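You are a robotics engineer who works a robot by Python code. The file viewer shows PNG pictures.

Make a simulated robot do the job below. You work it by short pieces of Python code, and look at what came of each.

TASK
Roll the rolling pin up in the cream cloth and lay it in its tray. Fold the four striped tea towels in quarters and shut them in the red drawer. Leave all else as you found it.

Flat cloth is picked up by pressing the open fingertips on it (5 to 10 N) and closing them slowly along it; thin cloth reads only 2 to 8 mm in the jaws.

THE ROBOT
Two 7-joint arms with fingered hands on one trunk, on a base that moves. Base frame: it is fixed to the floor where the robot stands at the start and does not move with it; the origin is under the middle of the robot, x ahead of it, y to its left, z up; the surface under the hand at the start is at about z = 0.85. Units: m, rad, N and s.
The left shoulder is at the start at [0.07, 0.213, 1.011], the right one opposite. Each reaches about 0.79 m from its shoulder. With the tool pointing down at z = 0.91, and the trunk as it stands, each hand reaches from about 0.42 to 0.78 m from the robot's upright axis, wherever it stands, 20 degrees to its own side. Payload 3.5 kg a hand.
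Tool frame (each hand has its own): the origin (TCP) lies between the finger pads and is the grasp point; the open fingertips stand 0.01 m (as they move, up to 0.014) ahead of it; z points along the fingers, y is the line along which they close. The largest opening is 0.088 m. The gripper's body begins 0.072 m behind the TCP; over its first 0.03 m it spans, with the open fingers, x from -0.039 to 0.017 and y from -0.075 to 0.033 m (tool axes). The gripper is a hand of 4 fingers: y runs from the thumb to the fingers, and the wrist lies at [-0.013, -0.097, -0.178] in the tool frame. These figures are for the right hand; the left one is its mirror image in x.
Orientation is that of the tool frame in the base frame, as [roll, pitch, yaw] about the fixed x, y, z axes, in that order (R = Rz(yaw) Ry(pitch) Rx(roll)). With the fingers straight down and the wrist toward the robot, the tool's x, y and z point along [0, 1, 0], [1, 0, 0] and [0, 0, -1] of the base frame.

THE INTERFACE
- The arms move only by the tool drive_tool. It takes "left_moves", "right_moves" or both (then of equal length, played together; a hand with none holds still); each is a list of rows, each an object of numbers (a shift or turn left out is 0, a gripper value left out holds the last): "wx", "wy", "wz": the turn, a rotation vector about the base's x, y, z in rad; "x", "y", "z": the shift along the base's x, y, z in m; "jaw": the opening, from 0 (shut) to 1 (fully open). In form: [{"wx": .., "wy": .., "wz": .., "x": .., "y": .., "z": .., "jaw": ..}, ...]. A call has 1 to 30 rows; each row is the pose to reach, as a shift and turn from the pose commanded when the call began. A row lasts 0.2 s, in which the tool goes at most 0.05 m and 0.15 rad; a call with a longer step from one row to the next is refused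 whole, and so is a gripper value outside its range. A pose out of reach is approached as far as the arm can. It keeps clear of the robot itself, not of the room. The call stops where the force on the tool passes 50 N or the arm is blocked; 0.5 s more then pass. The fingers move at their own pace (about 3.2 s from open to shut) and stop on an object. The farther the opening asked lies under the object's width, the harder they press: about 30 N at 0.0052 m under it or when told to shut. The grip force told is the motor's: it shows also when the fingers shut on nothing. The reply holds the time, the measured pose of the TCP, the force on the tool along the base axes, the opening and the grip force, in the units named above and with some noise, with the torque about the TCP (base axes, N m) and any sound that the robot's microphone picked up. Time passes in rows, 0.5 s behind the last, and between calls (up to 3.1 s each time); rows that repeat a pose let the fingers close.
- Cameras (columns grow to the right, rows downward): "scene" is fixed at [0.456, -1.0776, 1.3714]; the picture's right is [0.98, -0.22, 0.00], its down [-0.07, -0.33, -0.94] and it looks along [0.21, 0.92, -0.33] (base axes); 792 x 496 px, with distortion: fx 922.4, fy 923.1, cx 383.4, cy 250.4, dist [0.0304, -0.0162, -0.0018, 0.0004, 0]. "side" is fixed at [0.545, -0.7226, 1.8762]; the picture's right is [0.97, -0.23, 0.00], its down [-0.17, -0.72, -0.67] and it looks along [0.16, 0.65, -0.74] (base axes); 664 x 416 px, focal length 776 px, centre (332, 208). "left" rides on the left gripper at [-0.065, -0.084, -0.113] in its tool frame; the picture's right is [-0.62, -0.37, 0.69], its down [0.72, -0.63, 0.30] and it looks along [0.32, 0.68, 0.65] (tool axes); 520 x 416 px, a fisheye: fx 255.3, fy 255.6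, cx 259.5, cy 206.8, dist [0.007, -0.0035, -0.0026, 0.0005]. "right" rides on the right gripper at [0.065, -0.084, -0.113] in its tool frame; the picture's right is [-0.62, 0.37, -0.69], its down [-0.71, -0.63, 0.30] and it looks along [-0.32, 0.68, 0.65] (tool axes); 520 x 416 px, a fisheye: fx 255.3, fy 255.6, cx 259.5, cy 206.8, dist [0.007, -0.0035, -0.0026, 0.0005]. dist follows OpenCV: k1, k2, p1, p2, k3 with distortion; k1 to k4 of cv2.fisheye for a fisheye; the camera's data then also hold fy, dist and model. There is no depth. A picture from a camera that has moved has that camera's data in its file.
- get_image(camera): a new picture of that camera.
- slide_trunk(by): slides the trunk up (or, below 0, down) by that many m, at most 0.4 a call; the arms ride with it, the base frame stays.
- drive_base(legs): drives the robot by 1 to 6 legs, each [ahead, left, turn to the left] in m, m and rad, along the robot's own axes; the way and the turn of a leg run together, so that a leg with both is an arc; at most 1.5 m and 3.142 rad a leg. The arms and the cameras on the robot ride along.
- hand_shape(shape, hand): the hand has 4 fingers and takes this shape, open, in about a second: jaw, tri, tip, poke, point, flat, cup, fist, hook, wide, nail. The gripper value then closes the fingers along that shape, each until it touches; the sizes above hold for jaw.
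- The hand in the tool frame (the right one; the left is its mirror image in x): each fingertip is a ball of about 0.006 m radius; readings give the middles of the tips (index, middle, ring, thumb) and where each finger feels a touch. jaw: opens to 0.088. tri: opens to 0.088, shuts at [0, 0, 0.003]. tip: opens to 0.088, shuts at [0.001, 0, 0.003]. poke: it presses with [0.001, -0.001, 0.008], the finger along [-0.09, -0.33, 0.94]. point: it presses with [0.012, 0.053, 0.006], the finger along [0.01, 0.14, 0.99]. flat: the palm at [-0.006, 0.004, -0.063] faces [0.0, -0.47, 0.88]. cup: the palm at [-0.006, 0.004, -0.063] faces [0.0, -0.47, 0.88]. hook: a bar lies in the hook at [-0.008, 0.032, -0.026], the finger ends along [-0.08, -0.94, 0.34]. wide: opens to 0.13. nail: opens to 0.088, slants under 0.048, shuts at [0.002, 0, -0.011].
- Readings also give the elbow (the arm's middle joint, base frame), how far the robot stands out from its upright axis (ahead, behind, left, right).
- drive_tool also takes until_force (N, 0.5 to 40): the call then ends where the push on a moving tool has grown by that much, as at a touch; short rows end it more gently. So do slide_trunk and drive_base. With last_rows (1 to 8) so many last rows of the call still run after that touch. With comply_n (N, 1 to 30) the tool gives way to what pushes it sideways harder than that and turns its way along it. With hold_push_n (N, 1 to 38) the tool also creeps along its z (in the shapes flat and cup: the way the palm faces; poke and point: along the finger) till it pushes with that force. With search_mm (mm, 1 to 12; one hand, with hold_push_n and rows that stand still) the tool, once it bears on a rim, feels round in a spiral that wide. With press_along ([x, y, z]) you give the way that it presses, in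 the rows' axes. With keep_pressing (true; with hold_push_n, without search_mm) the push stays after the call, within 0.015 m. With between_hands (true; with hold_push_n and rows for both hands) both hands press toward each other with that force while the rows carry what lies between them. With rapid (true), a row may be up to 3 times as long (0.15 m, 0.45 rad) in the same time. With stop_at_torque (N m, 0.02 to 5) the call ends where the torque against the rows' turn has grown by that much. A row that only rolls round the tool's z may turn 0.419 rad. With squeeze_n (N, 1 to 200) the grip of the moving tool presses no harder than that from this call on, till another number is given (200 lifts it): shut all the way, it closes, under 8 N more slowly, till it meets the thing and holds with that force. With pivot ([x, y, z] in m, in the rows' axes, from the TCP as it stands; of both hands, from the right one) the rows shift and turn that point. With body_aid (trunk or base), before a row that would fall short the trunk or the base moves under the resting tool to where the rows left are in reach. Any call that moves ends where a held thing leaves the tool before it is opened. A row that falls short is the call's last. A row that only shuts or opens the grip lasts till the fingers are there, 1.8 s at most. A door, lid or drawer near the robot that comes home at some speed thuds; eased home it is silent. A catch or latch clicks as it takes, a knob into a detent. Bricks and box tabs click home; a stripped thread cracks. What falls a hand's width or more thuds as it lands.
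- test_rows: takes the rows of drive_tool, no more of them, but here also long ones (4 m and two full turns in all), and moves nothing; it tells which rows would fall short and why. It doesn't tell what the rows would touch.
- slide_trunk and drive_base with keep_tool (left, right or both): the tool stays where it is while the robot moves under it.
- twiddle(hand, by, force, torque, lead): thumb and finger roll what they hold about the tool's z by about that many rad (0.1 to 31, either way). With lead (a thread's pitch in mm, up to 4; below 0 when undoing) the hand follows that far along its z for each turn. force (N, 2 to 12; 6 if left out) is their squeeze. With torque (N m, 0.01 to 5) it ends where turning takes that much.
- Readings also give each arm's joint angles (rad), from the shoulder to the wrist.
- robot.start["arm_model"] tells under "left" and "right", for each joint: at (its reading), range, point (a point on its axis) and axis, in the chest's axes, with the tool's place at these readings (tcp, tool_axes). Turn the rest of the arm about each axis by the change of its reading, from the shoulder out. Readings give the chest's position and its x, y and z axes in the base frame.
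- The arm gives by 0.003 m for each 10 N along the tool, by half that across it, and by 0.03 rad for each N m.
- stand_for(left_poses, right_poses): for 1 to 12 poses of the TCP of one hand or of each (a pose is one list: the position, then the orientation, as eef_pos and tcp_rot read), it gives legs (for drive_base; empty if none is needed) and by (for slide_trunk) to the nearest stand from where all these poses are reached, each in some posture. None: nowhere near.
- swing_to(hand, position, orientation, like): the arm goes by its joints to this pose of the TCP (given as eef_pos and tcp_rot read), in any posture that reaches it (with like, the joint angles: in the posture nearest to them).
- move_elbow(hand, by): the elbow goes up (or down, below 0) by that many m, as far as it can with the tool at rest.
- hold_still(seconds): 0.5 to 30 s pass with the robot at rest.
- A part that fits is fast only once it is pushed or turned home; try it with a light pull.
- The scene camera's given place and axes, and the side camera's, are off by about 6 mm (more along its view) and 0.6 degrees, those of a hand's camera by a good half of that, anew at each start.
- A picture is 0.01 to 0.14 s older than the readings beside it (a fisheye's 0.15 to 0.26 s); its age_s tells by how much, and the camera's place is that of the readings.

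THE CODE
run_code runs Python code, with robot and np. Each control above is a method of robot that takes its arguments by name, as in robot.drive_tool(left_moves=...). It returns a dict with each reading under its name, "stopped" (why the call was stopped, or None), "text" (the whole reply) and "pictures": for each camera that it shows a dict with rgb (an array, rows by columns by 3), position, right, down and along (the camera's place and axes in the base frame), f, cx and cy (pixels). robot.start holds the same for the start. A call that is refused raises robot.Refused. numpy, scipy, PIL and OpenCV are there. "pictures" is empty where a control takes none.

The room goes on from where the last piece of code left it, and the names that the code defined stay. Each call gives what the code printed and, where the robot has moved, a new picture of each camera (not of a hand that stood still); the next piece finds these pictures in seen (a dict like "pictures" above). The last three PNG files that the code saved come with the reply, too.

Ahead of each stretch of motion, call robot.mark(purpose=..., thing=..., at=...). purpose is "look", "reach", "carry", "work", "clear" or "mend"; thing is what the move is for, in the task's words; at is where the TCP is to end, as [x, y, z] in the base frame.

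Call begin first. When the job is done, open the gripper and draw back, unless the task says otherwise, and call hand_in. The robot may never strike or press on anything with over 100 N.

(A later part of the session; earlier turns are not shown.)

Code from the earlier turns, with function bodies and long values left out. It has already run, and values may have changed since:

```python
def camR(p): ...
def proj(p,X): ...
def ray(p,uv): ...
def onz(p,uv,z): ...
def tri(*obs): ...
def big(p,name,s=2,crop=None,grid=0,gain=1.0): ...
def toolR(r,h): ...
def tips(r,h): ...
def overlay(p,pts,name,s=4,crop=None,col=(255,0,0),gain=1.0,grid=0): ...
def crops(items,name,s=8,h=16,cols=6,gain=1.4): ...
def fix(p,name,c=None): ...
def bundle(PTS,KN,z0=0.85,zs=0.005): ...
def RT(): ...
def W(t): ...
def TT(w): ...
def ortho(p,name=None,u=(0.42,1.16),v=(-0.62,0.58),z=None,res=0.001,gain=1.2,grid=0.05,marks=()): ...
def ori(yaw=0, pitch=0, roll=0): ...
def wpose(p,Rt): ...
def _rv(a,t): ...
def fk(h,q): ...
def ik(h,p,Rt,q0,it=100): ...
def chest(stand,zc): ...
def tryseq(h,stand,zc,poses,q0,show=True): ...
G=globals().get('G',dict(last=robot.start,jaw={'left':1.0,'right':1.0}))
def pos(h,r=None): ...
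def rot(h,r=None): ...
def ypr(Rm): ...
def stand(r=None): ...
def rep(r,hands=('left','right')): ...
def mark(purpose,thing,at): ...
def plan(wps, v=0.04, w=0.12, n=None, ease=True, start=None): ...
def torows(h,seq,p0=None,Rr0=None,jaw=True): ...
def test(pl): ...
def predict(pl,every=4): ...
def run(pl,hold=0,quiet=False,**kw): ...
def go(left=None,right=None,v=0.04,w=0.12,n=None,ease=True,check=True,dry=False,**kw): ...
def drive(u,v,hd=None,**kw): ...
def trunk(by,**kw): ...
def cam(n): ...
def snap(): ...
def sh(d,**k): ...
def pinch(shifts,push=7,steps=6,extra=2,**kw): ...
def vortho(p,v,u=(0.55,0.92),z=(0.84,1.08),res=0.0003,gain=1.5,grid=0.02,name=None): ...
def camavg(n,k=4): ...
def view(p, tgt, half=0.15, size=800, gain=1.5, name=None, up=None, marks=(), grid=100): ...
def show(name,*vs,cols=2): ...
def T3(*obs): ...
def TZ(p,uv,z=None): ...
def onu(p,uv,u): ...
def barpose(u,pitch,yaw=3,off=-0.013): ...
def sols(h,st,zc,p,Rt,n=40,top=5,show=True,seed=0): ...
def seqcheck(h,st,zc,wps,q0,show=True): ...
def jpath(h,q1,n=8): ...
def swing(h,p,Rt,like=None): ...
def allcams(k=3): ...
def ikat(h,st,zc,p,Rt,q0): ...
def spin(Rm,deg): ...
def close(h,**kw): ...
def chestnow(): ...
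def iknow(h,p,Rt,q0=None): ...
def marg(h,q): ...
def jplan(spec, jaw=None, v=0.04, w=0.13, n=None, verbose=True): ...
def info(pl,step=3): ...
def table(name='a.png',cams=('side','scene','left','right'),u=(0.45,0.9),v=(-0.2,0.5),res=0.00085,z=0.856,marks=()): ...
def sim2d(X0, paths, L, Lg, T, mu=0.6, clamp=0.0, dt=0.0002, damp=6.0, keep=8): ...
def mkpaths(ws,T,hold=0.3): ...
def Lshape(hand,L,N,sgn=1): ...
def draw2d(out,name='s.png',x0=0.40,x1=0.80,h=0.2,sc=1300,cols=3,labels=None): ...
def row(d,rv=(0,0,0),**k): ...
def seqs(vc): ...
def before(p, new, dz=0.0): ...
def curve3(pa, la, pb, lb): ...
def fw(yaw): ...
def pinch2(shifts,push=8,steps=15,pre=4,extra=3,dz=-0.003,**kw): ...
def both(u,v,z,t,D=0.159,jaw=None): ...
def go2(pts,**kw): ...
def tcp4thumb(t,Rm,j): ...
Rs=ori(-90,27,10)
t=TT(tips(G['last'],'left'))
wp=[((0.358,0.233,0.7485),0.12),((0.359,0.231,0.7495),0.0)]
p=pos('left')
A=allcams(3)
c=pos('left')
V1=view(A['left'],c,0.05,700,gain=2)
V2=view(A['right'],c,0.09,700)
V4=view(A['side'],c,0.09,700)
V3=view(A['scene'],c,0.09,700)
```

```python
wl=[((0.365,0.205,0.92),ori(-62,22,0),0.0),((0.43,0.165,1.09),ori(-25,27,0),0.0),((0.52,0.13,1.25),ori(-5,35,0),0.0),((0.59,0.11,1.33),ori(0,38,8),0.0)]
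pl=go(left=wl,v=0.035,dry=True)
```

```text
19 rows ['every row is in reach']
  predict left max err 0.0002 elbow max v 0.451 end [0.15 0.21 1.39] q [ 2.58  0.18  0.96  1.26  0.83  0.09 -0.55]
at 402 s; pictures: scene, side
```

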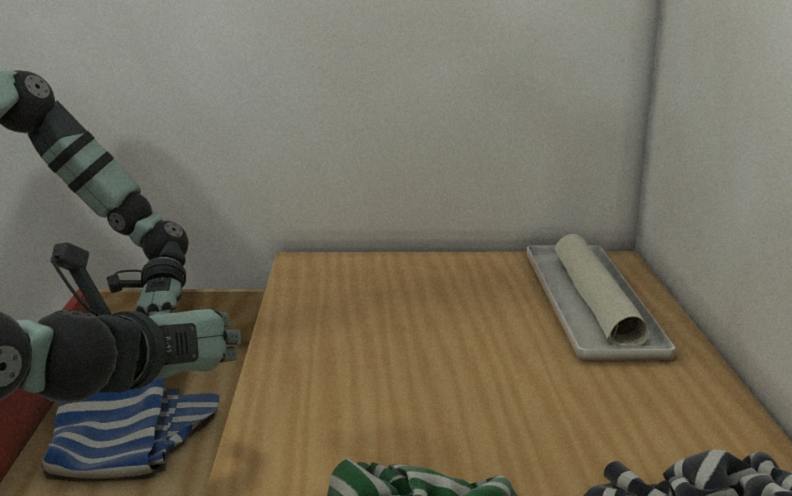

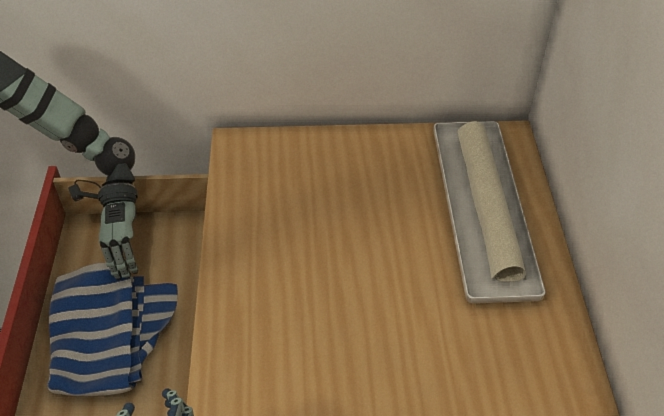

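```python
mark('mend','blue tea towel: refold',(0.59,0.11,1.33))
run(pl)
A=allcams(3); c=(0.57,0.1,1.08)
V1=view(A['left'],c,0.22,700,gain=1.6);V2=view(A['right'],c,0.28,700);V4=view(A['side'],c,0.25,700);V3=view(A['scene'],c,0.28,700)
show('b.png',V1,V2,V3,V4)
```

```text
t=407.2 stopped: None | stand [-0.052 -0.064  7.99 ] zc 1.153
   * left joints allow a turn about the tool's z of : [1.396, -0.698]
   left [0.5898 0.1093 1.3301] ypr [-0.4 38.2  8.2] w 0.0 g 30.2 F [-0.  -0.4 -0.3] elb [0.15 0.22 1.39] q [ 2.59  0.19  0.97  1.29  0.84  0.1  -0.55]
at 412 s; pictures: scene, left, side, b.png
```

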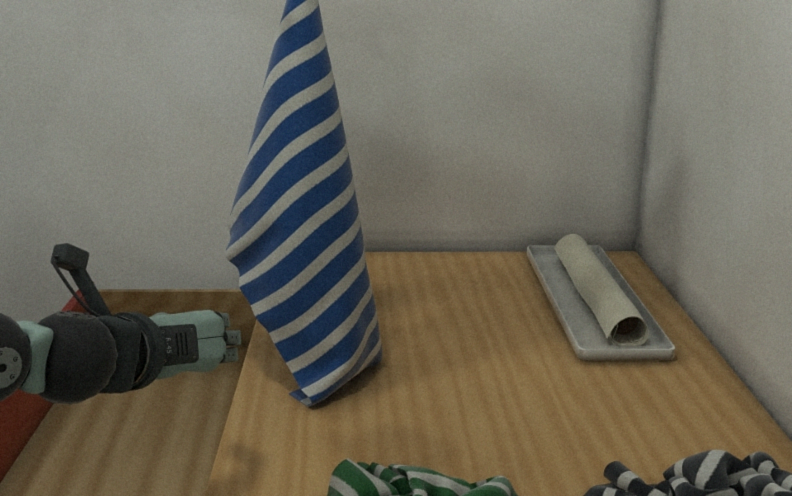

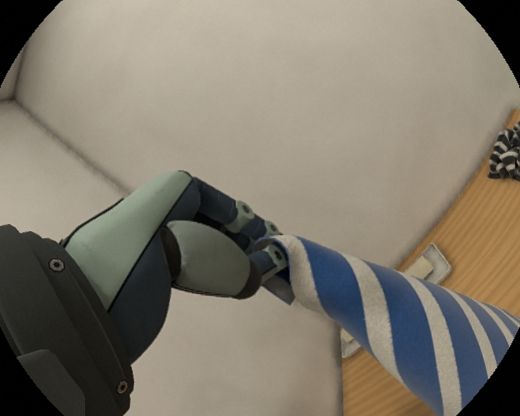

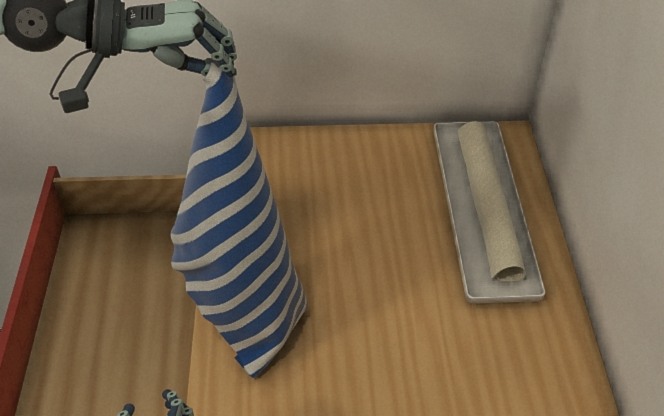

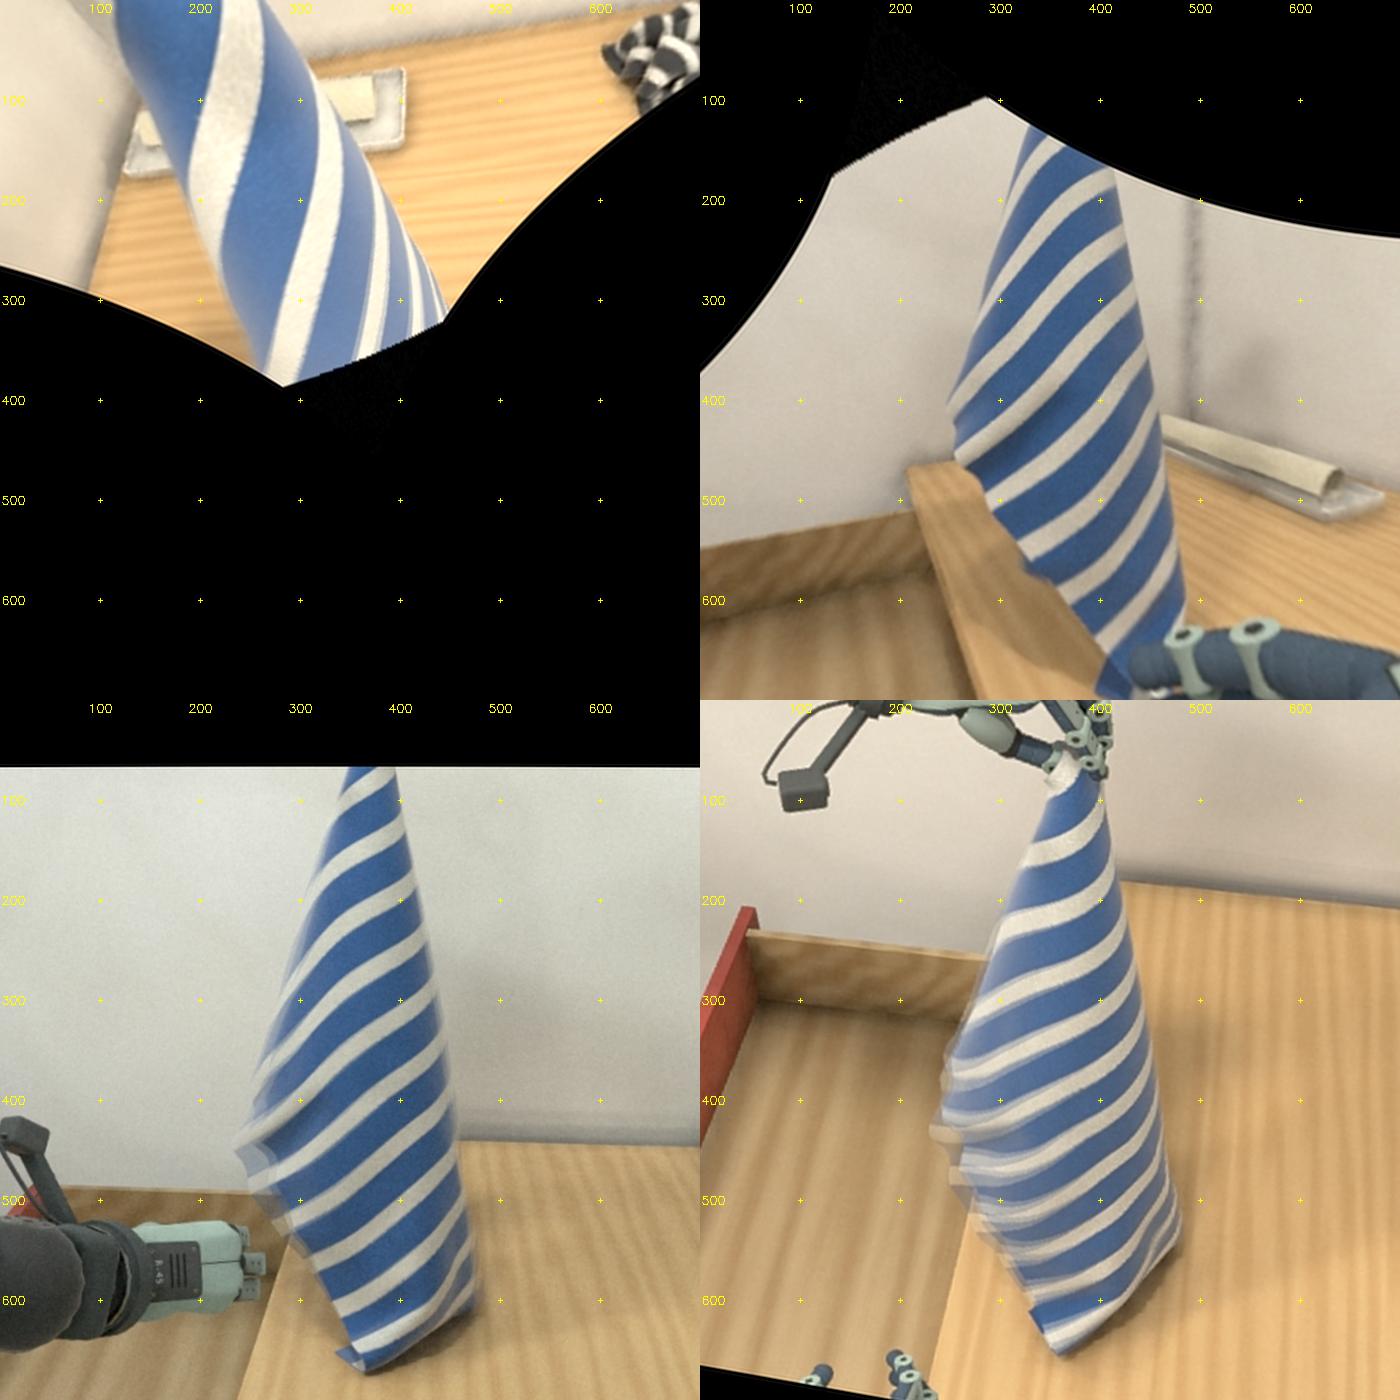

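```python
for R_ in [ori(10,38,55),ori(25,38,50),ori(35,35,45),ori(20,30,60)]:
    pl=go(left=[((0.59,0.13,1.36),R_,0.0)],v=0.02,w=0.1,dry=True)
```

```text
11 rows ['every row is in reach']
  predict left max err 0.0002 elbow max v 0.203 end [0.23 0.06 1.3 ] q [ 2.14 -0.36  1.8   0.19  0.84  1.32 -1.94]
12 rows ['left hand would fall short: row 11, 12 (row 11: the arm is stretched; short by 0.005 m and 0.14 rad; the last pose is in reach with the trunk moved by 0.1 m; with body_aid the robot looks for a place from which the rows are in reach)']
  predict left max err 0.0163 elbow max v 0.202 end [0.24 0.07 1.28] q [ 1.98 -0.36  1.84  0.26 -0.15  1.61 -2.76]
13 rows ['left hand would fall short: row 10, 11, 12, 13 (row 10: the arm is stretched; short by 0.003 m and 0.07 rad; no clear posture reaches the last pose from here; it does with the base 0.212 m ahead and -0.212 to the left and the trunk moved by -0.15; it does with the tool turned by [0.349, -0.262, -0.297] rad about the base axes; with body_aid the robot looks for a place from which the rows are in reach)']
  predict left max err 0.0410 elbow max v 0.202 end [0.24 0.07 1.28] q [ 1.98 -0.36  1.86  0.26 -0.23  1.7  -2.8 ]
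13 rows ['left hand would fall short: row 11, 12, 13 (row 11: the arm is stretched; short by 0.004 m and 0.105 rad; the last pose is in reach with the trunk moved by 0.1 m; with body_aid the robot looks for a place from which the rows are in reach)']
  predict left max err 0.0251 elbow max v 0.202 end [0.24 0.07 1.27] q [ 1.97 -0.36  1.83  0.27 -0.18  1.62 -2.96]
at 412 s; pictures: scene, side
```

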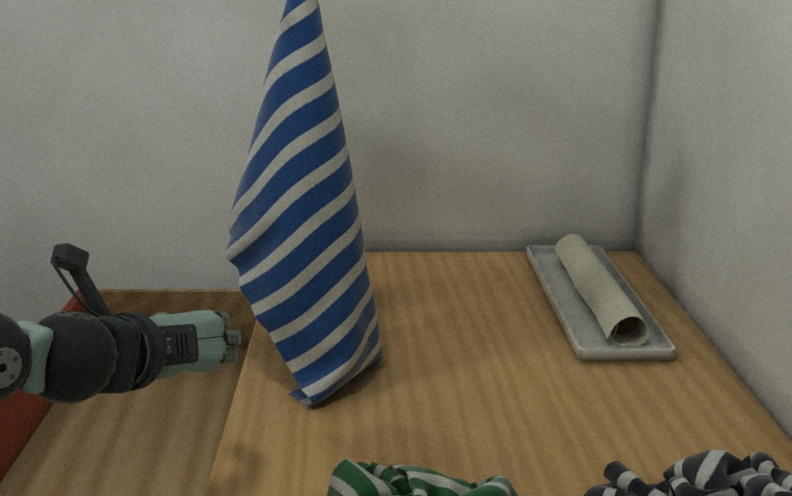

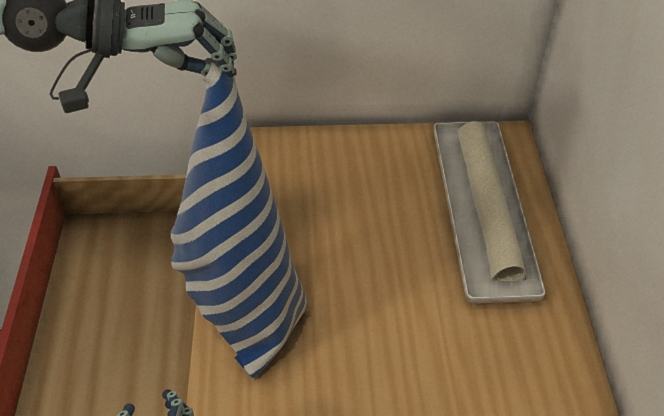

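```python
for p_,R_ in [((0.55,0.17,1.385),ori(10,38,55)),((0.55,0.17,1.385),ori(22,38,50)),((0.54,0.19,1.385),ori(25,38,55)),((0.55,0.17,1.385),ori(15,50,55))]:
    pl=go(left=[(p_,R_,0.0)],v=0.02,w=0.1,dry=True)
```

```text
11 rows ['every row is in reach']
  predict left max err 0.0076 elbow max v 0.206 end [0.2  0.07 1.34] q [ 2.42 -0.36  0.73  0.53  1.43  0.23 -1.01]
12 rows ['every row is in reach']
  predict left max err 0.0010 elbow max v 0.205 end [0.21 0.06 1.32] q [ 2.22 -0.35  1.87  0.08  0.91  1.42 -1.91]
13 rows ['every row is in reach']
  predict left max err 0.0547 elbow max v 0.205 end [0.19 0.07 1.35] q [ 2.47 -0.36  0.44  0.7   1.43  0.02 -0.82]
12 rows ['every row is in reach']
  predict left max err 0.0244 elbow max v 0.207 end [0.2  0.07 1.34] q [ 2.43 -0.36  0.62  0.68  1.43  0.32 -0.72]
at 412 s; pictures: scene, side
```

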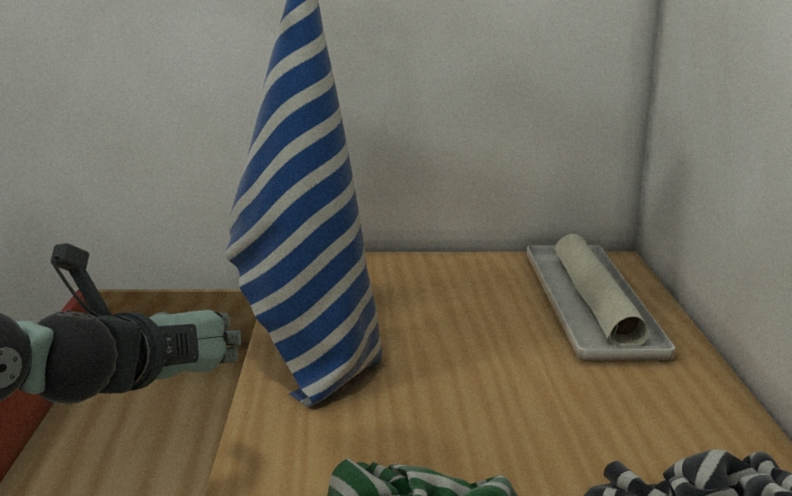

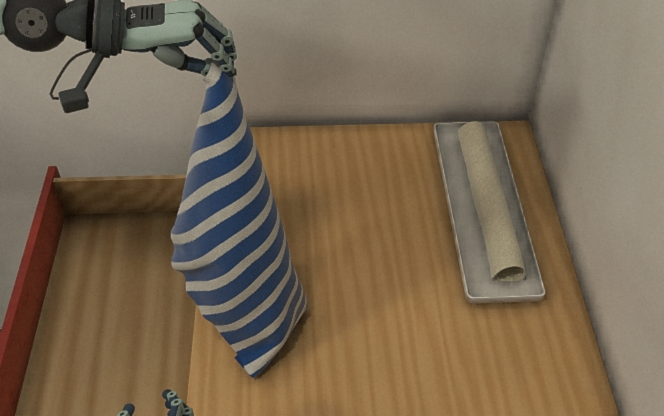

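```python
st=stand(); qL=G['last']['left_joint angles']; qR=G['last']['right_joint angles']
for p_,R_ in [((0.55,0.25,1.385),ori(10,38,55)),((0.55,0.25,1.385),ori(20,35,48)),((0.56,0.27,1.385),ori(20,30,55)),((0.53,0.27,1.385),ori(20,40,50))]:
    seqcheck('left',st,1.153,[(p_,R_)],qL)
for ya in (0,-30,-60):
    seqcheck('right',st,1.153,[((0.47,0.1,1.06),ori(ya,0,85)),((0.50,0.19,1.07),ori(ya,0,85))],qR)
```

```text
left (np.float64(-0.05221665628265326), np.float64(-0.06390485745746757), np.float64(7.990365890675814)) 1.153 err 0.0000 margin 0.20 (j2) elbow max v 0.20 end q [ 2.51 -0.2   0.52  0.83  1.27  0.12 -0.84] [0.18 0.11 1.37]
   left (np.float64(-0.05221665628265326), np.float64(-0.06390485745746757), np.float64(7.990365890675814)) 1.153 err 0.0043 margin 0.04 (j2) elbow max v 0.20 end q [ 2.32 -0.36  0.15  0.38  1.29 -0.31 -0.93] [0.22 0.08 1.32]
   left (np.float64(-0.05221665628265326), np.float64(-0.06390485745746757), np.float64(7.990365890675814)) 1.153 err 0.0188 margin 0.04 (j2) elbow max v 0.20 end q [ 2.09 -0.36 -0.79  0.17  0.87 -1.07 -0.6 ] [0.25 0.11 1.28]
   left (np.float64(-0.05221665628265326), np.float64(-0.06390485745746757), np.float64(7.990365890675814)) 1.153 err 0.0000 margin 0.10 (j5) elbow max v 0.21 end q [ 2.49 -0.22  0.48  0.76  1.36  0.09 -0.79] [0.19 0.11 1.36]
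   right (np.float64(-0.05221665628265326), np.float64(-0.06390485745746757), np.float64(7.990365890675814)) 1.153 err 0.0001 margin 0.53 (j4) elbow max v -0.25 end q [ 1.7   0.19  1.08  1.55 -0.29  0.55  0.16] [ 0.34 -0.25  1.18]
   right (np.float64(-0.05221665628265326), np.float64(-0.06390485745746757), np.float64(7.990365890675814)) 1.153 err 0.0002 margin 0.36 (j4) elbow max v -0.20 end q [ 1.43  0.03  1.37  1.56 -0.41  1.26 -0.29] [ 0.33 -0.2   1.11]
   right (np.float64(-0.05221665628265326), np.float64(-0.06390485745746757), np.float64(7.990365890675814)) 1.153 err 0.0041 margin 0.04 (j5) elbow max v -0.11 end q [ 1.43 -0.32  1.45  1.18  0.01  1.77  0.1 ] [ 0.29 -0.11  1.11]
at 412 s; pictures: none, as the robot has not moved
```

```python
mark('mend','blue tea towel: refold',(0.55,0.24,1.385))
go(left=[((0.575,0.16,1.375),ori(3,38,25),0.0),((0.55,0.24,1.385),ori(10,38,55),0.0)],right=[((0.46,-0.08,1.03),ori(5,0,75),0.45),((0.44,0.0,1.06),ori(-5,0,85),0.5)],v=0.018,w=0.09)
robot.hold_still(seconds=0.5) if False else None
A=allcams(3); c=(0.54,0.22,1.1)
V1=view(A['left'],c,0.22,700,gain=1.6);V2=view(A['right'],c,0.22,700);V4=view(A['side'],c,0.25,700);V3=view(A['scene'],c,0.25,700)
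show('b.png',V1,V2,V3,V4)
```

```text
t=415.9 stopped: None | stand [-0.052 -0.064  7.99 ] zc 1.152
   * left joints allow a turn about the tool's z of : [1.222, 0.0]
   * right joints allow a turn about the tool's z of : [3.84, -3.665]
   left [0.5509 0.2405 1.3848] ypr [10.4 38.  54.6] w 0.0 g 29.7 F [-0.2 -1.3  0.1] elb [0.18 0.11 1.37] q [ 2.54 -0.24  0.5   0.84  1.28  0.08 -0.82]
   right [0.4406 0.0011 1.0594] ypr [-4.9  0.1 84.8] w 0.0426 g 0.0 F [-1.3  0.8  0. ] elb [ 0.29 -0.43  1.18] q [ 1.78  0.81  0.84  2.24 -0.63  0.61 -0.28]
at 421 s; pictures: scene, right, left, side, b.png
```

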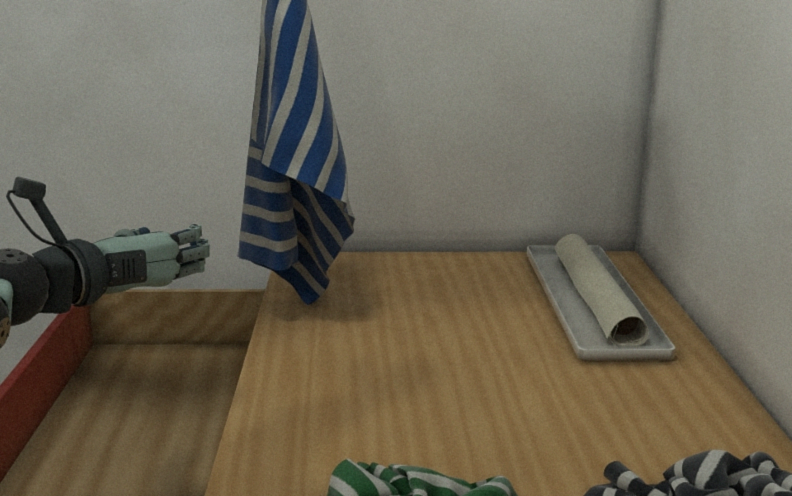

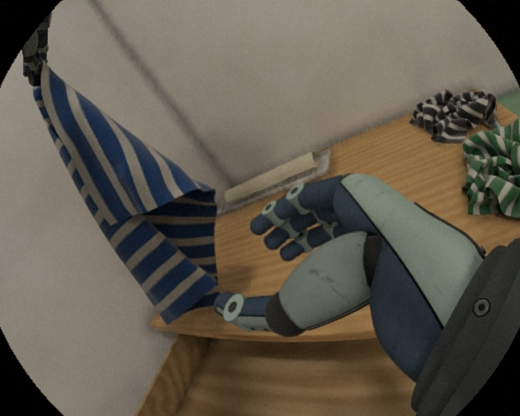

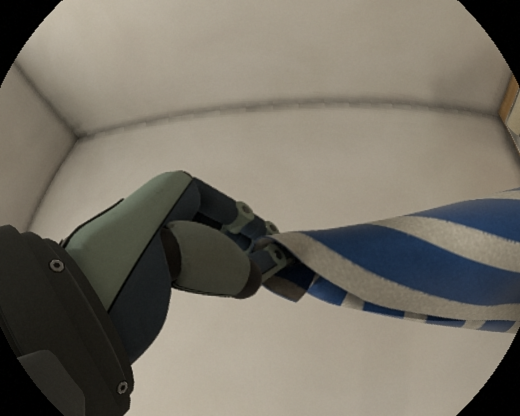

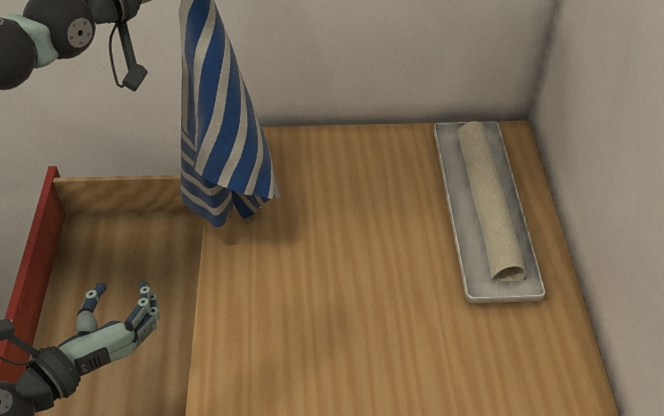

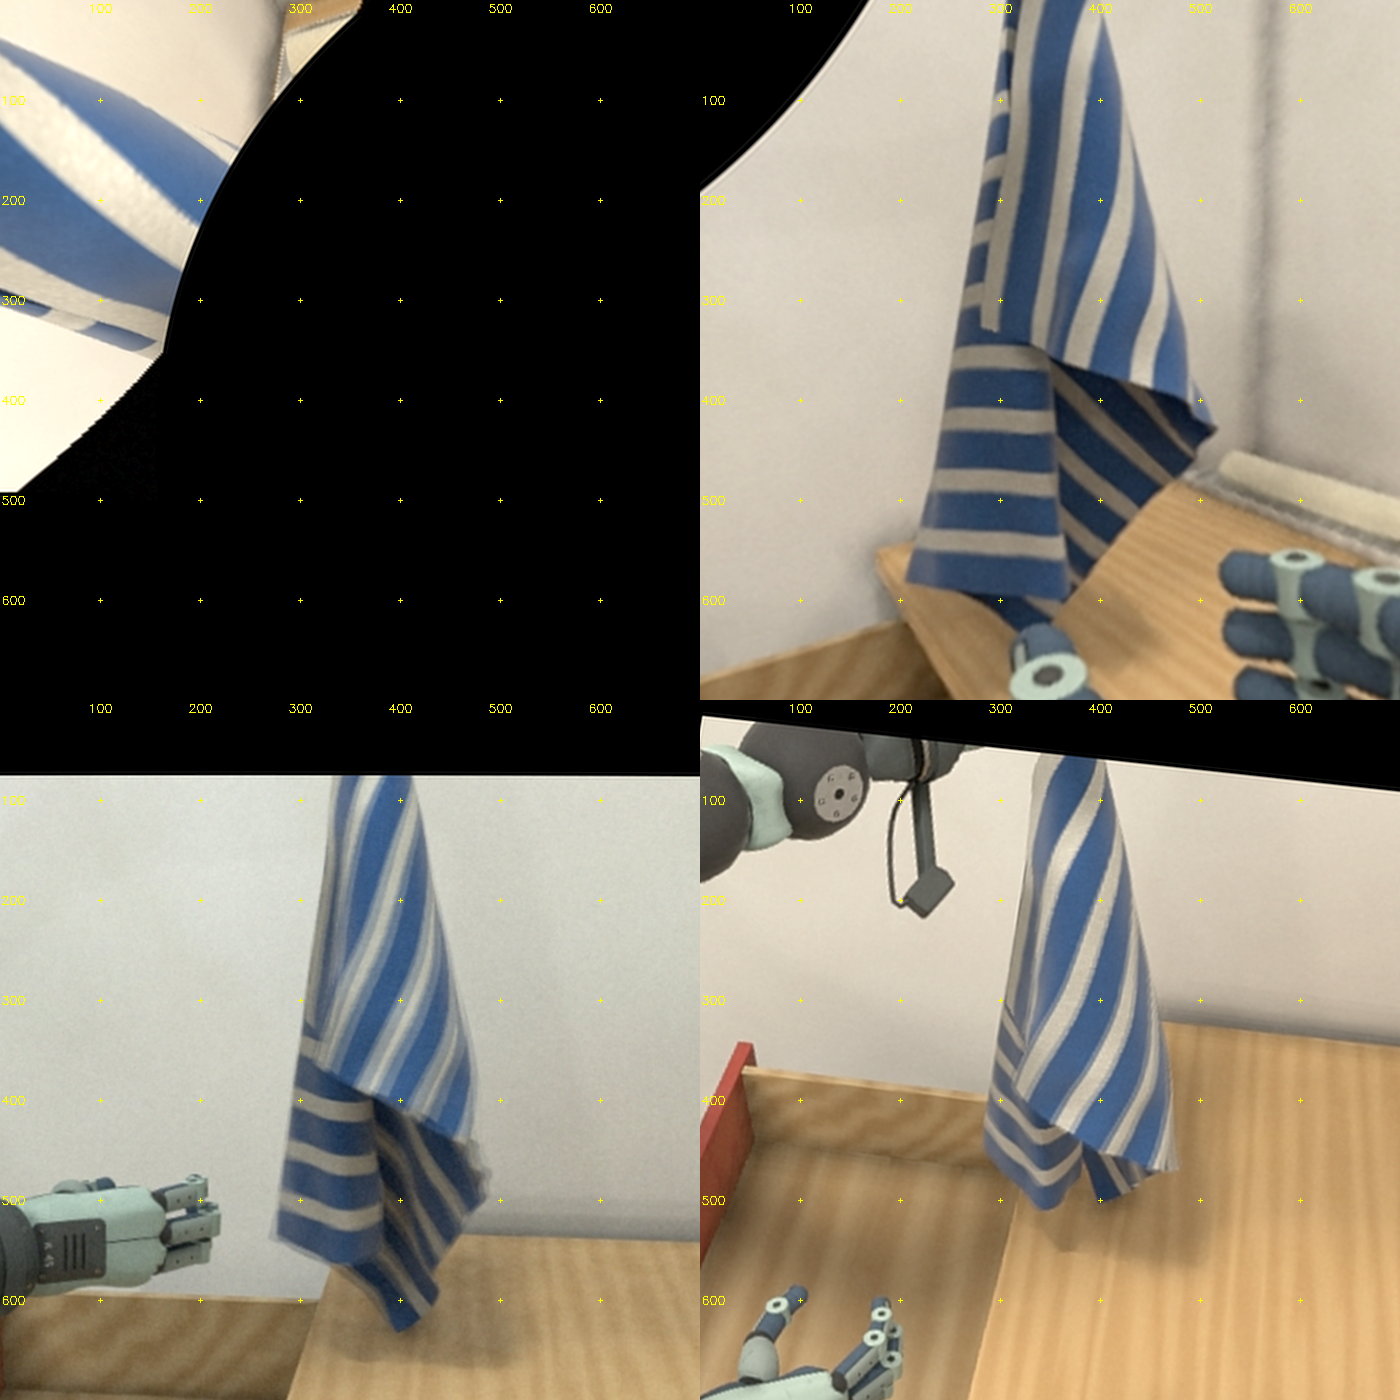

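```python
A=allcams(2); c=(0.535,0.2,1.1)
V2=view(A['right'],c,0.11,700,gain=1.8);V4=view(A['side'],c,0.11,700,gain=1.8);V3=view(A['scene'],c,0.11,700,gain=1.8)
V1=view(cam('right'),c,0.11,700,gain=1.8)
show('b.png',V1,V2,V3,V4)
```

```text
at 429 s; pictures: b.png
```

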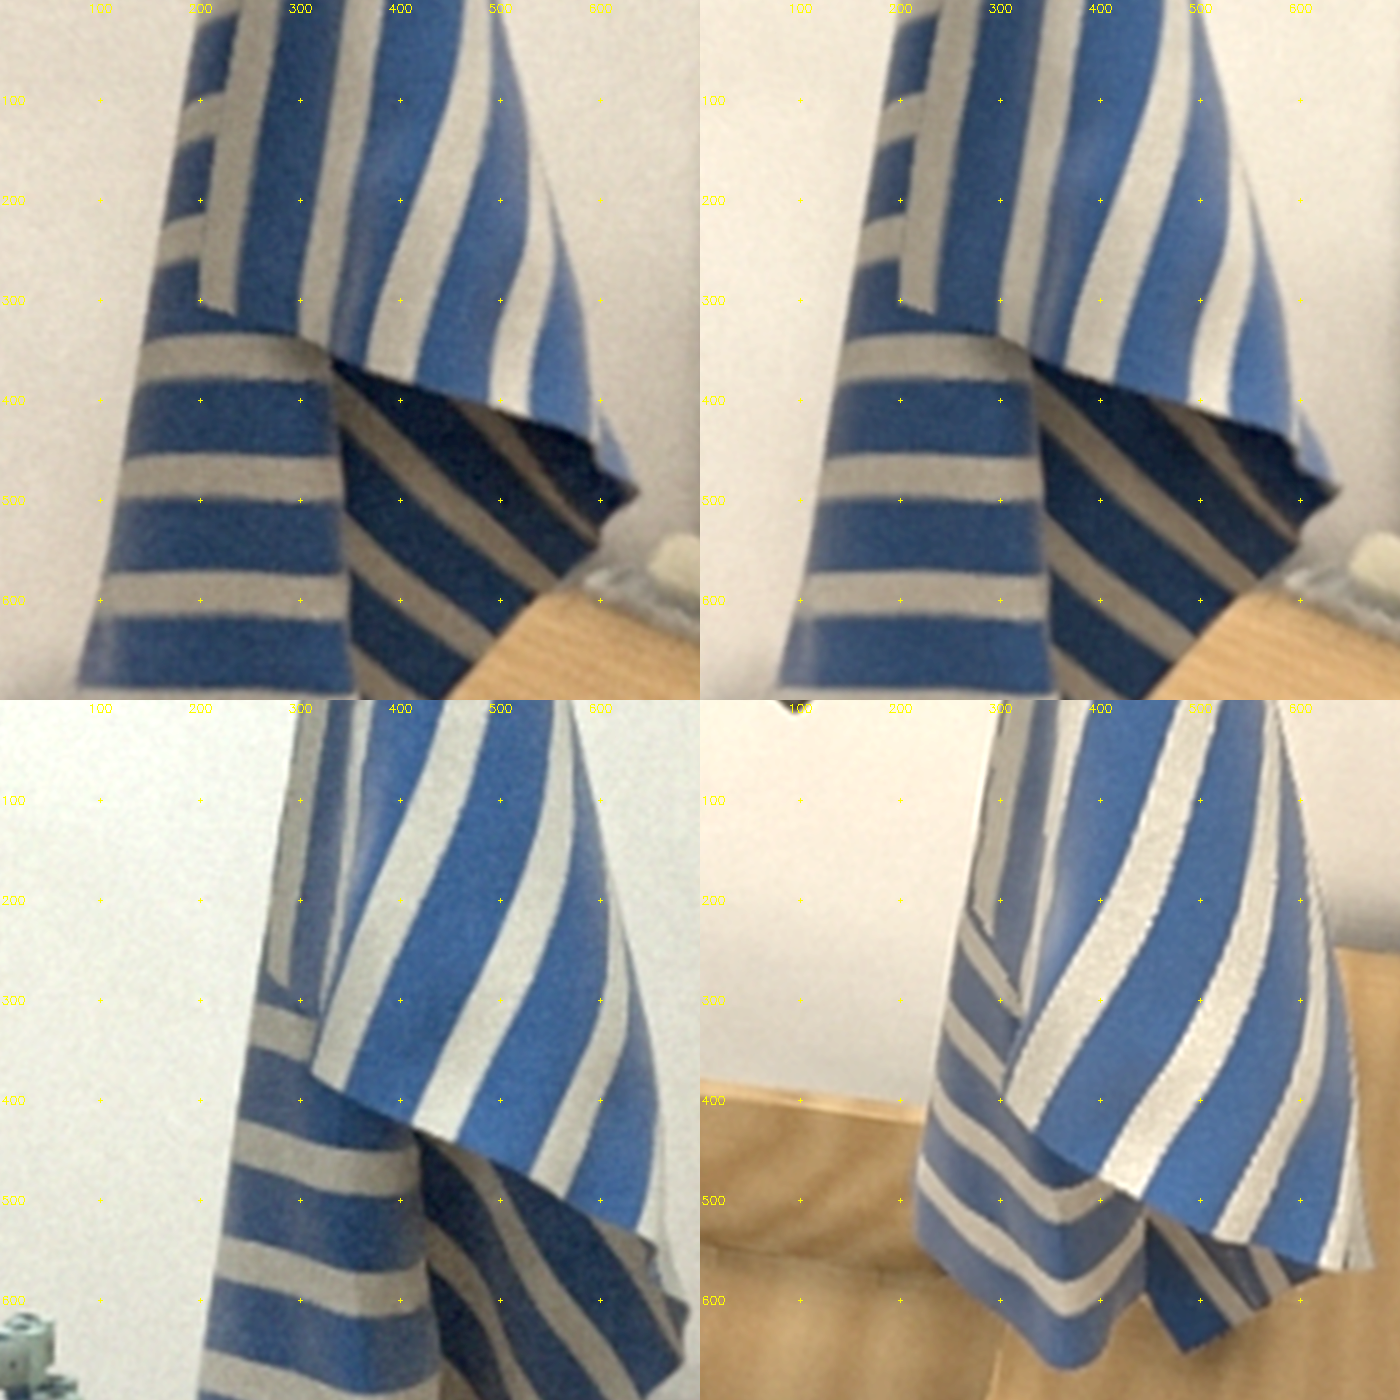

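```python
print('corner',T3((V2,(200,306)),(V3,(268,272)),(V4,(270,205))))
print('w1',T3((V2,(235,315)),(V3,(290,288)),(V4,(293,238))))
print('w2a',T3((V2,(299,336)),(V4,(322,318))))
print('w2b',T3((V2,(331,355)),(V4,(322,350))))
print('w3a',T3((V2,(366,366)),(V3,(310,372)),(V4,(303,395))))
print('w3b',T3((V2,(415,384)),(V3,(343,393)),(V4,(330,430))))
print('w4a',T3((V2,(489,404)),(V3,(412,425)),(V4,(400,477))))
print('w4b',T3((V2,(528,417)),(V3,(455,445)),(V4,(442,500))))
print('long edge at stripe',T3((V2,(343,457)),(V3,(424,455))), T3((V2,(348,578)),(V3,(433,572))))
Va=view(A['right'],(0.53,0.22,1.0),0.12,700,gain=1.8);Vb=view(A['scene'],(0.53,0.22,1.0),0.12,700,gain=1.8); show('b.png',Va,Vb)
```

```text
corner (array([0.5027, 0.2456, 1.1139]), [0.0023, 0.0008, 0.0024])
w1 (array([0.5114, 0.2355, 1.1108]), [0.0016, 0.0008, 0.0015])
w2a (array([0.5236, 0.2103, 1.1033]), [0.0011, 0.0011])
w2b (array([0.5268, 0.1984, 1.0992]), [0.0006, 0.0006])
w3a (array([0.5253, 0.1772, 1.0983]), [0.0013, 0.0004, 0.0016])
w3b (array([0.536 , 0.1678, 1.0939]), [0.0017, 0.0004, 0.002])
w4a (array([0.5584, 0.1601, 1.0864]), [0.0006, 0.0001, 0.0006])
w4b (array([0.5718, 0.1578, 1.0813]), [0.0003, 0.0003, 0.0004])
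long edge at stripe (array([0.5553, 0.2375, 1.0567]), [0.0003, 0.0003]) (array([0.5581, 0.2389, 1.0141]), [0.0022, 0.0022])
at 429 s; pictures: b.png
```

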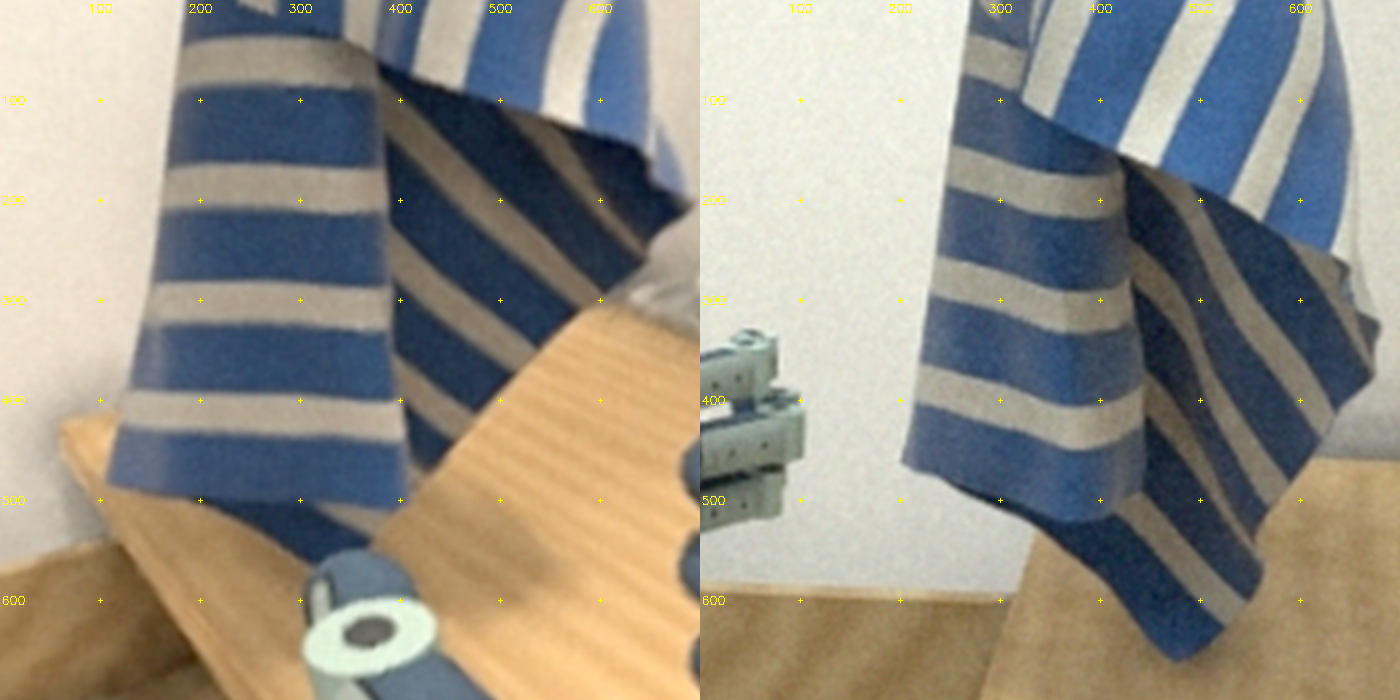

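```python
st=stand(); qL=G['last']['left_joint angles']; qR=G['last']['right_joint angles']
for end,R_ in [((0.58,0.17,1.168),ori(10,20,50)),((0.57,0.19,1.168),ori(20,15,45)),((0.56,0.19,1.168),ori(10,10,55)),((0.57,0.19,1.168),ori(30,25,40))]:
    seqcheck('left',st,1.153,[((0.59,0.35,1.365),ori(10,36,53)),((0.60,0.33,1.27),ori(10,28,52)),((0.595,0.26,1.20),R_),(end,R_)],qL)
for ya in (0,-30,-60,-80):
    seqcheck('right',st,1.153,[((0.45,0.1,0.97),ori(ya,0,80)),((0.54,0.16,0.92),ori(ya,0,75))],qR)
```

```text
left (np.float64(-0.05221665628265326), np.float64(-0.06390485745746757), np.float64(7.990365890675814)) 1.153 err 0.0000 margin 0.05 (j2) elbow max v 0.16 end q [ 2.21 -0.35  0.57  0.85  1.35  0.03 -0.68] [0.23 0.07 1.3 ]
   left (np.float64(-0.05221665628265326), np.float64(-0.06390485745746757), np.float64(7.990365890675814)) 1.153 err 0.0070 margin 0.04 (j2) elbow max v 0.16 end q [ 2.14 -0.36  0.52  0.62  1.43 -0.14 -0.79] [0.24 0.07 1.28]
   left (np.float64(-0.05221665628265326), np.float64(-0.06390485745746757), np.float64(7.990365890675814)) 1.153 err 0.0002 margin 0.06 (j2) elbow max v 0.16 end q [ 2.22 -0.34  0.54  0.84  1.38 -0.08 -0.87] [0.23 0.08 1.3 ]
   left (np.float64(-0.05221665628265326), np.float64(-0.06390485745746757), np.float64(7.990365890675814)) 1.153 err 0.0223 margin 0.04 (j2) elbow max v 0.16 end q [ 2.18 -0.36  0.46  0.77  1.43 -0.1  -0.46] [0.24 0.07 1.29]
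   right (np.float64(-0.05221665628265326), np.float64(-0.06390485745746757), np.float64(7.990365890675814)) 1.153 err 0.0001 margin 0.33 (j4) elbow max v -0.24 end q [ 1.44  0.14  0.96  1.23 -0.38  0.35  0.01] [ 0.33 -0.24  1.1 ]
   right (np.float64(-0.05221665628265326), np.float64(-0.06390485745746757), np.float64(7.990365890675814)) 1.153 err 0.0002 margin 0.04 (j5) elbow max v -0.22 end q [ 1.07  0.05  1.44  1.29 -0.56  0.95 -0.62] [ 0.3  -0.22  1.01]
   right (np.float64(-0.05221665628265326), np.float64(-0.06390485745746757), np.float64(7.990365890675814)) 1.153 err 0.0308 margin 0.04 (j2) elbow max v -0.10 end q [ 1.08 -0.36  1.29  0.78 -0.72  1.43 -0.52] [ 0.25 -0.1   1.02]
   right (np.float64(-0.05221665628265326), np.float64(-0.06390485745746757), np.float64(7.990365890675814)) 1.153 err 0.1133 margin 0.04 (j2) elbow max v -0.10 end q [ 1.17 -0.36  1.48  0.86  0.22  1.75  0.33] [ 0.27 -0.1   1.04]
at 429 s; pictures: none, as the robot has not moved
```

```python
mark('mend','blue tea towel: refold',(0.565,0.195,1.17))
R_=ori(10,17,49)
go(left=[((0.59,0.35,1.37),ori(10,36,53),0.0),((0.605,0.345,1.28),ori(10,28,52),0.0),((0.595,0.28,1.205),R_,0.0),((0.565,0.195,1.17),R_,0.0)],
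   right=[((0.44,0.0,1.04),None,0.5),((0.44,0.01,1.0),ori(-8,0,82),0.5),((0.44,0.02,0.98),ori(-10,0,80),0.5),((0.44,0.03,0.97),ori(-10,0,80),0.5)],v=0.022)
A=allcams(2); c=(0.55,0.2,0.95)
V1=view(A['left'],c,0.15,700,gain=1.6);V2=view(A['right'],c,0.15,700,gain=1.8);V4=view(A['side'],c,0.16,700);V3=view(A['scene'],c,0.16,700)
show('b.png',V1,V2,V3,V4)
```

```text
t=433.4 stopped: None | stand [-0.052 -0.064  7.99 ] zc 1.153
   * left joints allow a turn about the tool's z of : [1.571, -0.175]
   * right joints allow a turn about the tool's z of : [4.014, -3.665]
   left [0.564  0.1953 1.1694] ypr [10.  16.8 49.1] w 0.0 g 30.6 F [ 0.3 -0.4 -0.1] elb [0.22 0.11 1.33] q [ 2.32 -0.24  0.63  1.08  1.35  0.03 -0.63]
   right [0.44   0.0298 0.97  ] ypr [-9.9  0.  80.3] w 0.0426 g 0.0 F [-0.6  1.1 -0.4] elb [ 0.32 -0.37  1.11] q [ 1.5   0.6   0.83  2.09 -0.89  0.75 -0.55]
at 434 s; pictures: scene, right, left, side, b.png
```

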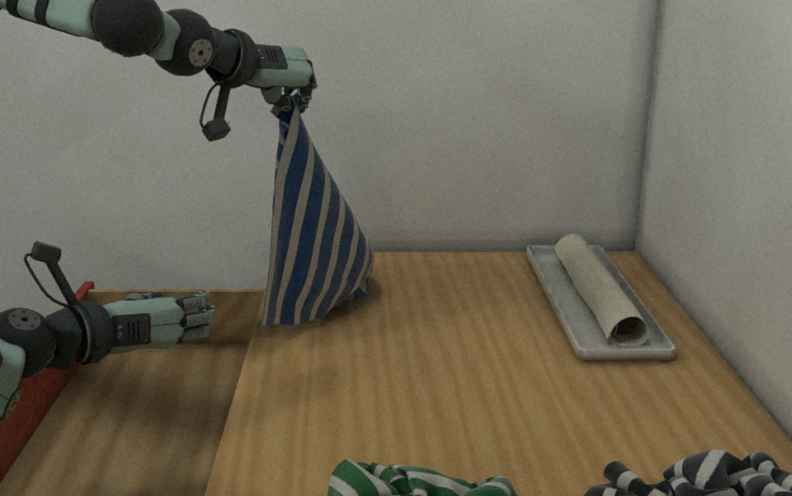

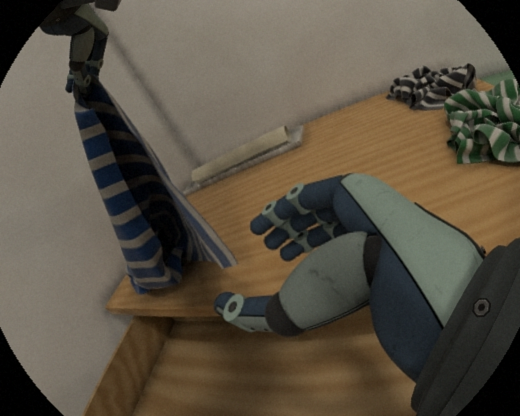

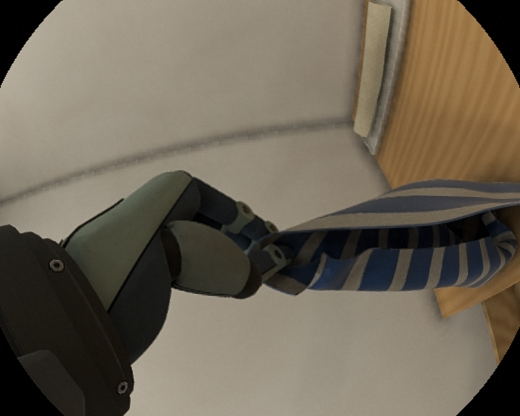

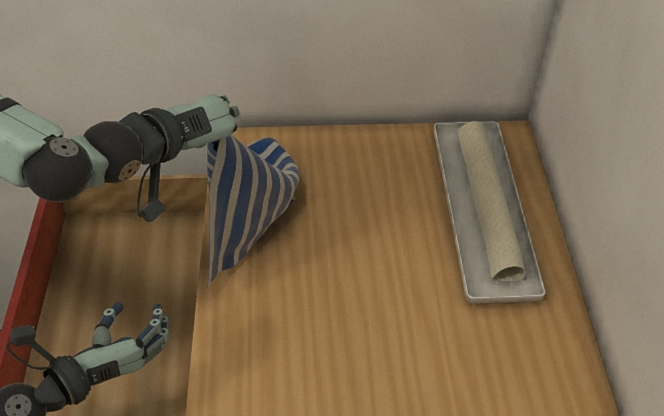

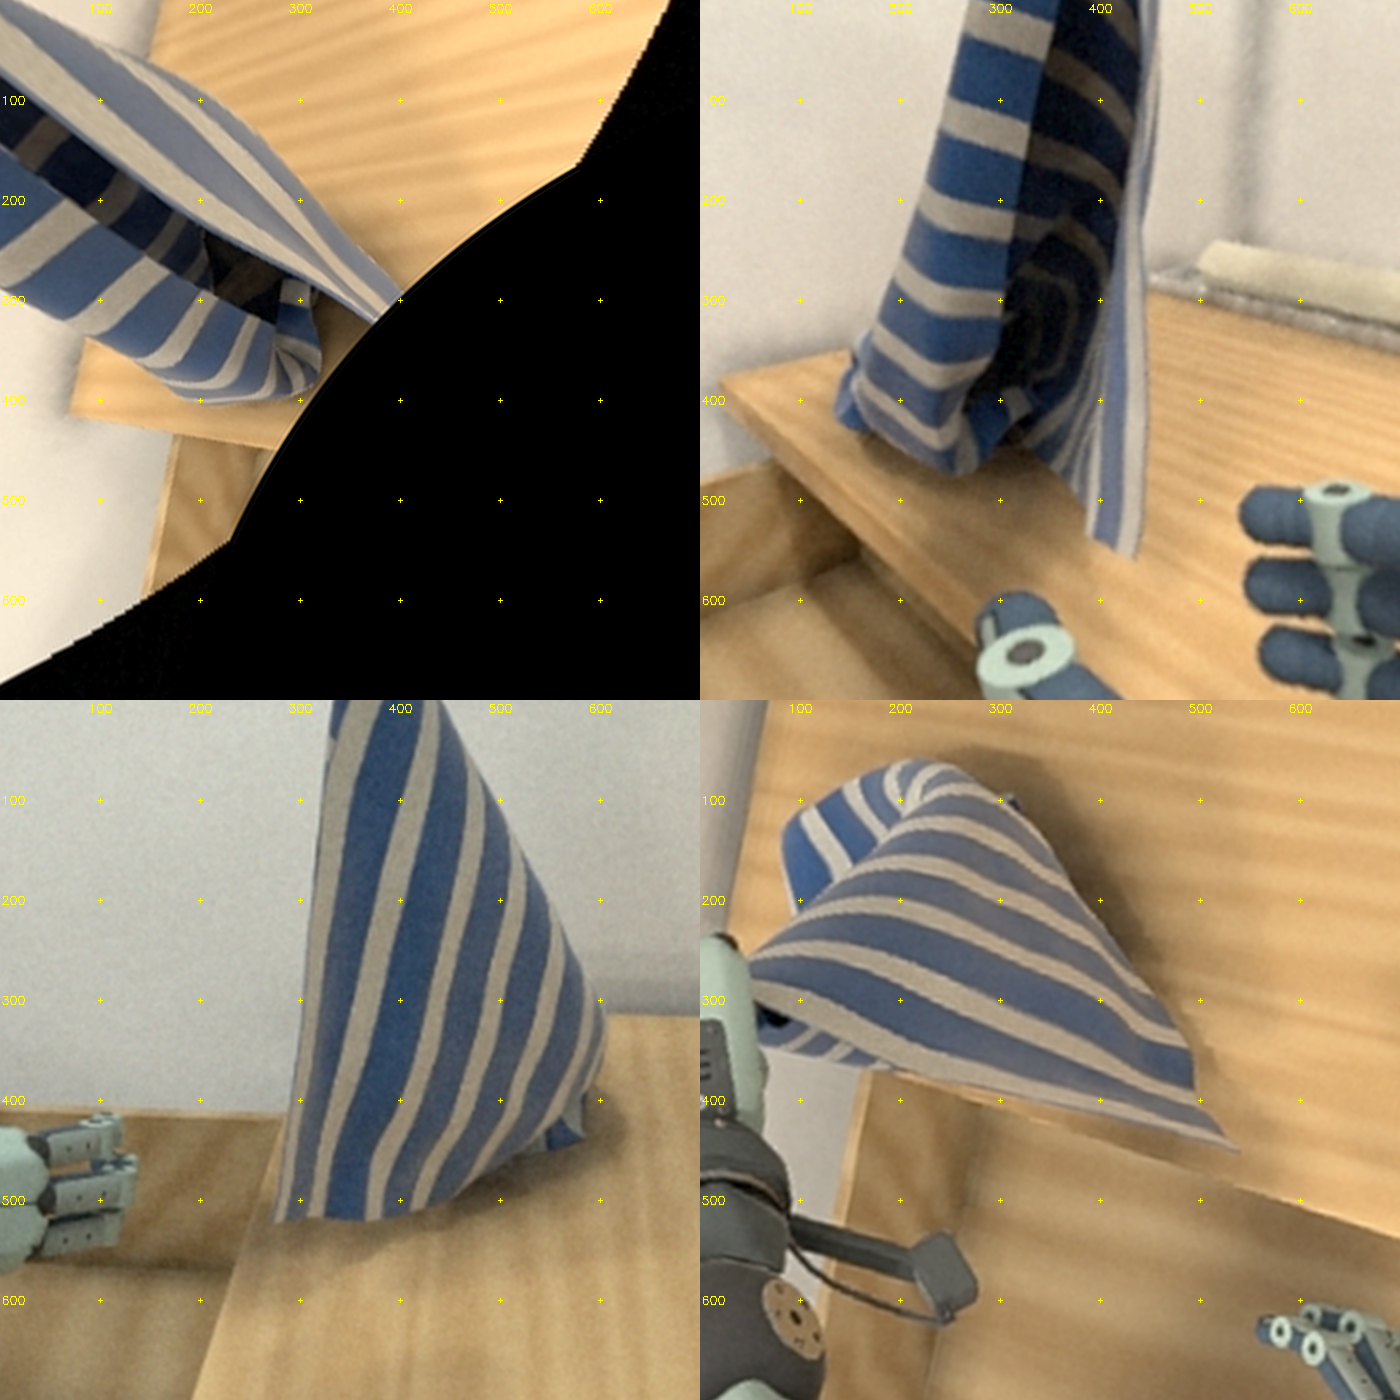

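```python
c=(0.535,0.17,0.91)
V2=view(A['right'],c,0.06,700,gain=1.8);V4=view(A['side'],c,0.06,700,gain=1.8);V3=view(A['scene'],c,0.06,700,gain=1.8)
show('b.png',V2,V3,V4)
Vb=view(A['right'],(0.55,0.2,0.95),0.15,700);Vs=view(A['scene'],(0.55,0.2,0.95),0.16,700);Vd=view(A['side'],(0.55,0.2,0.95),0.16,700)
print(T3((Vb,(436,560)),(Vs,(274,524)),(Vd,(541,453))))
print(T3((Vb,(389,537)),(Vs,(308,518)),(Vd,(500,405))))
```

```text
(array([0.5237, 0.1195, 0.8976]), [0.0006, 0.001, 0.0015])
(array([0.5358, 0.1581, 0.8841]), [0.0007, 0.0007, 0.001])
at 434 s; pictures: b.png
```

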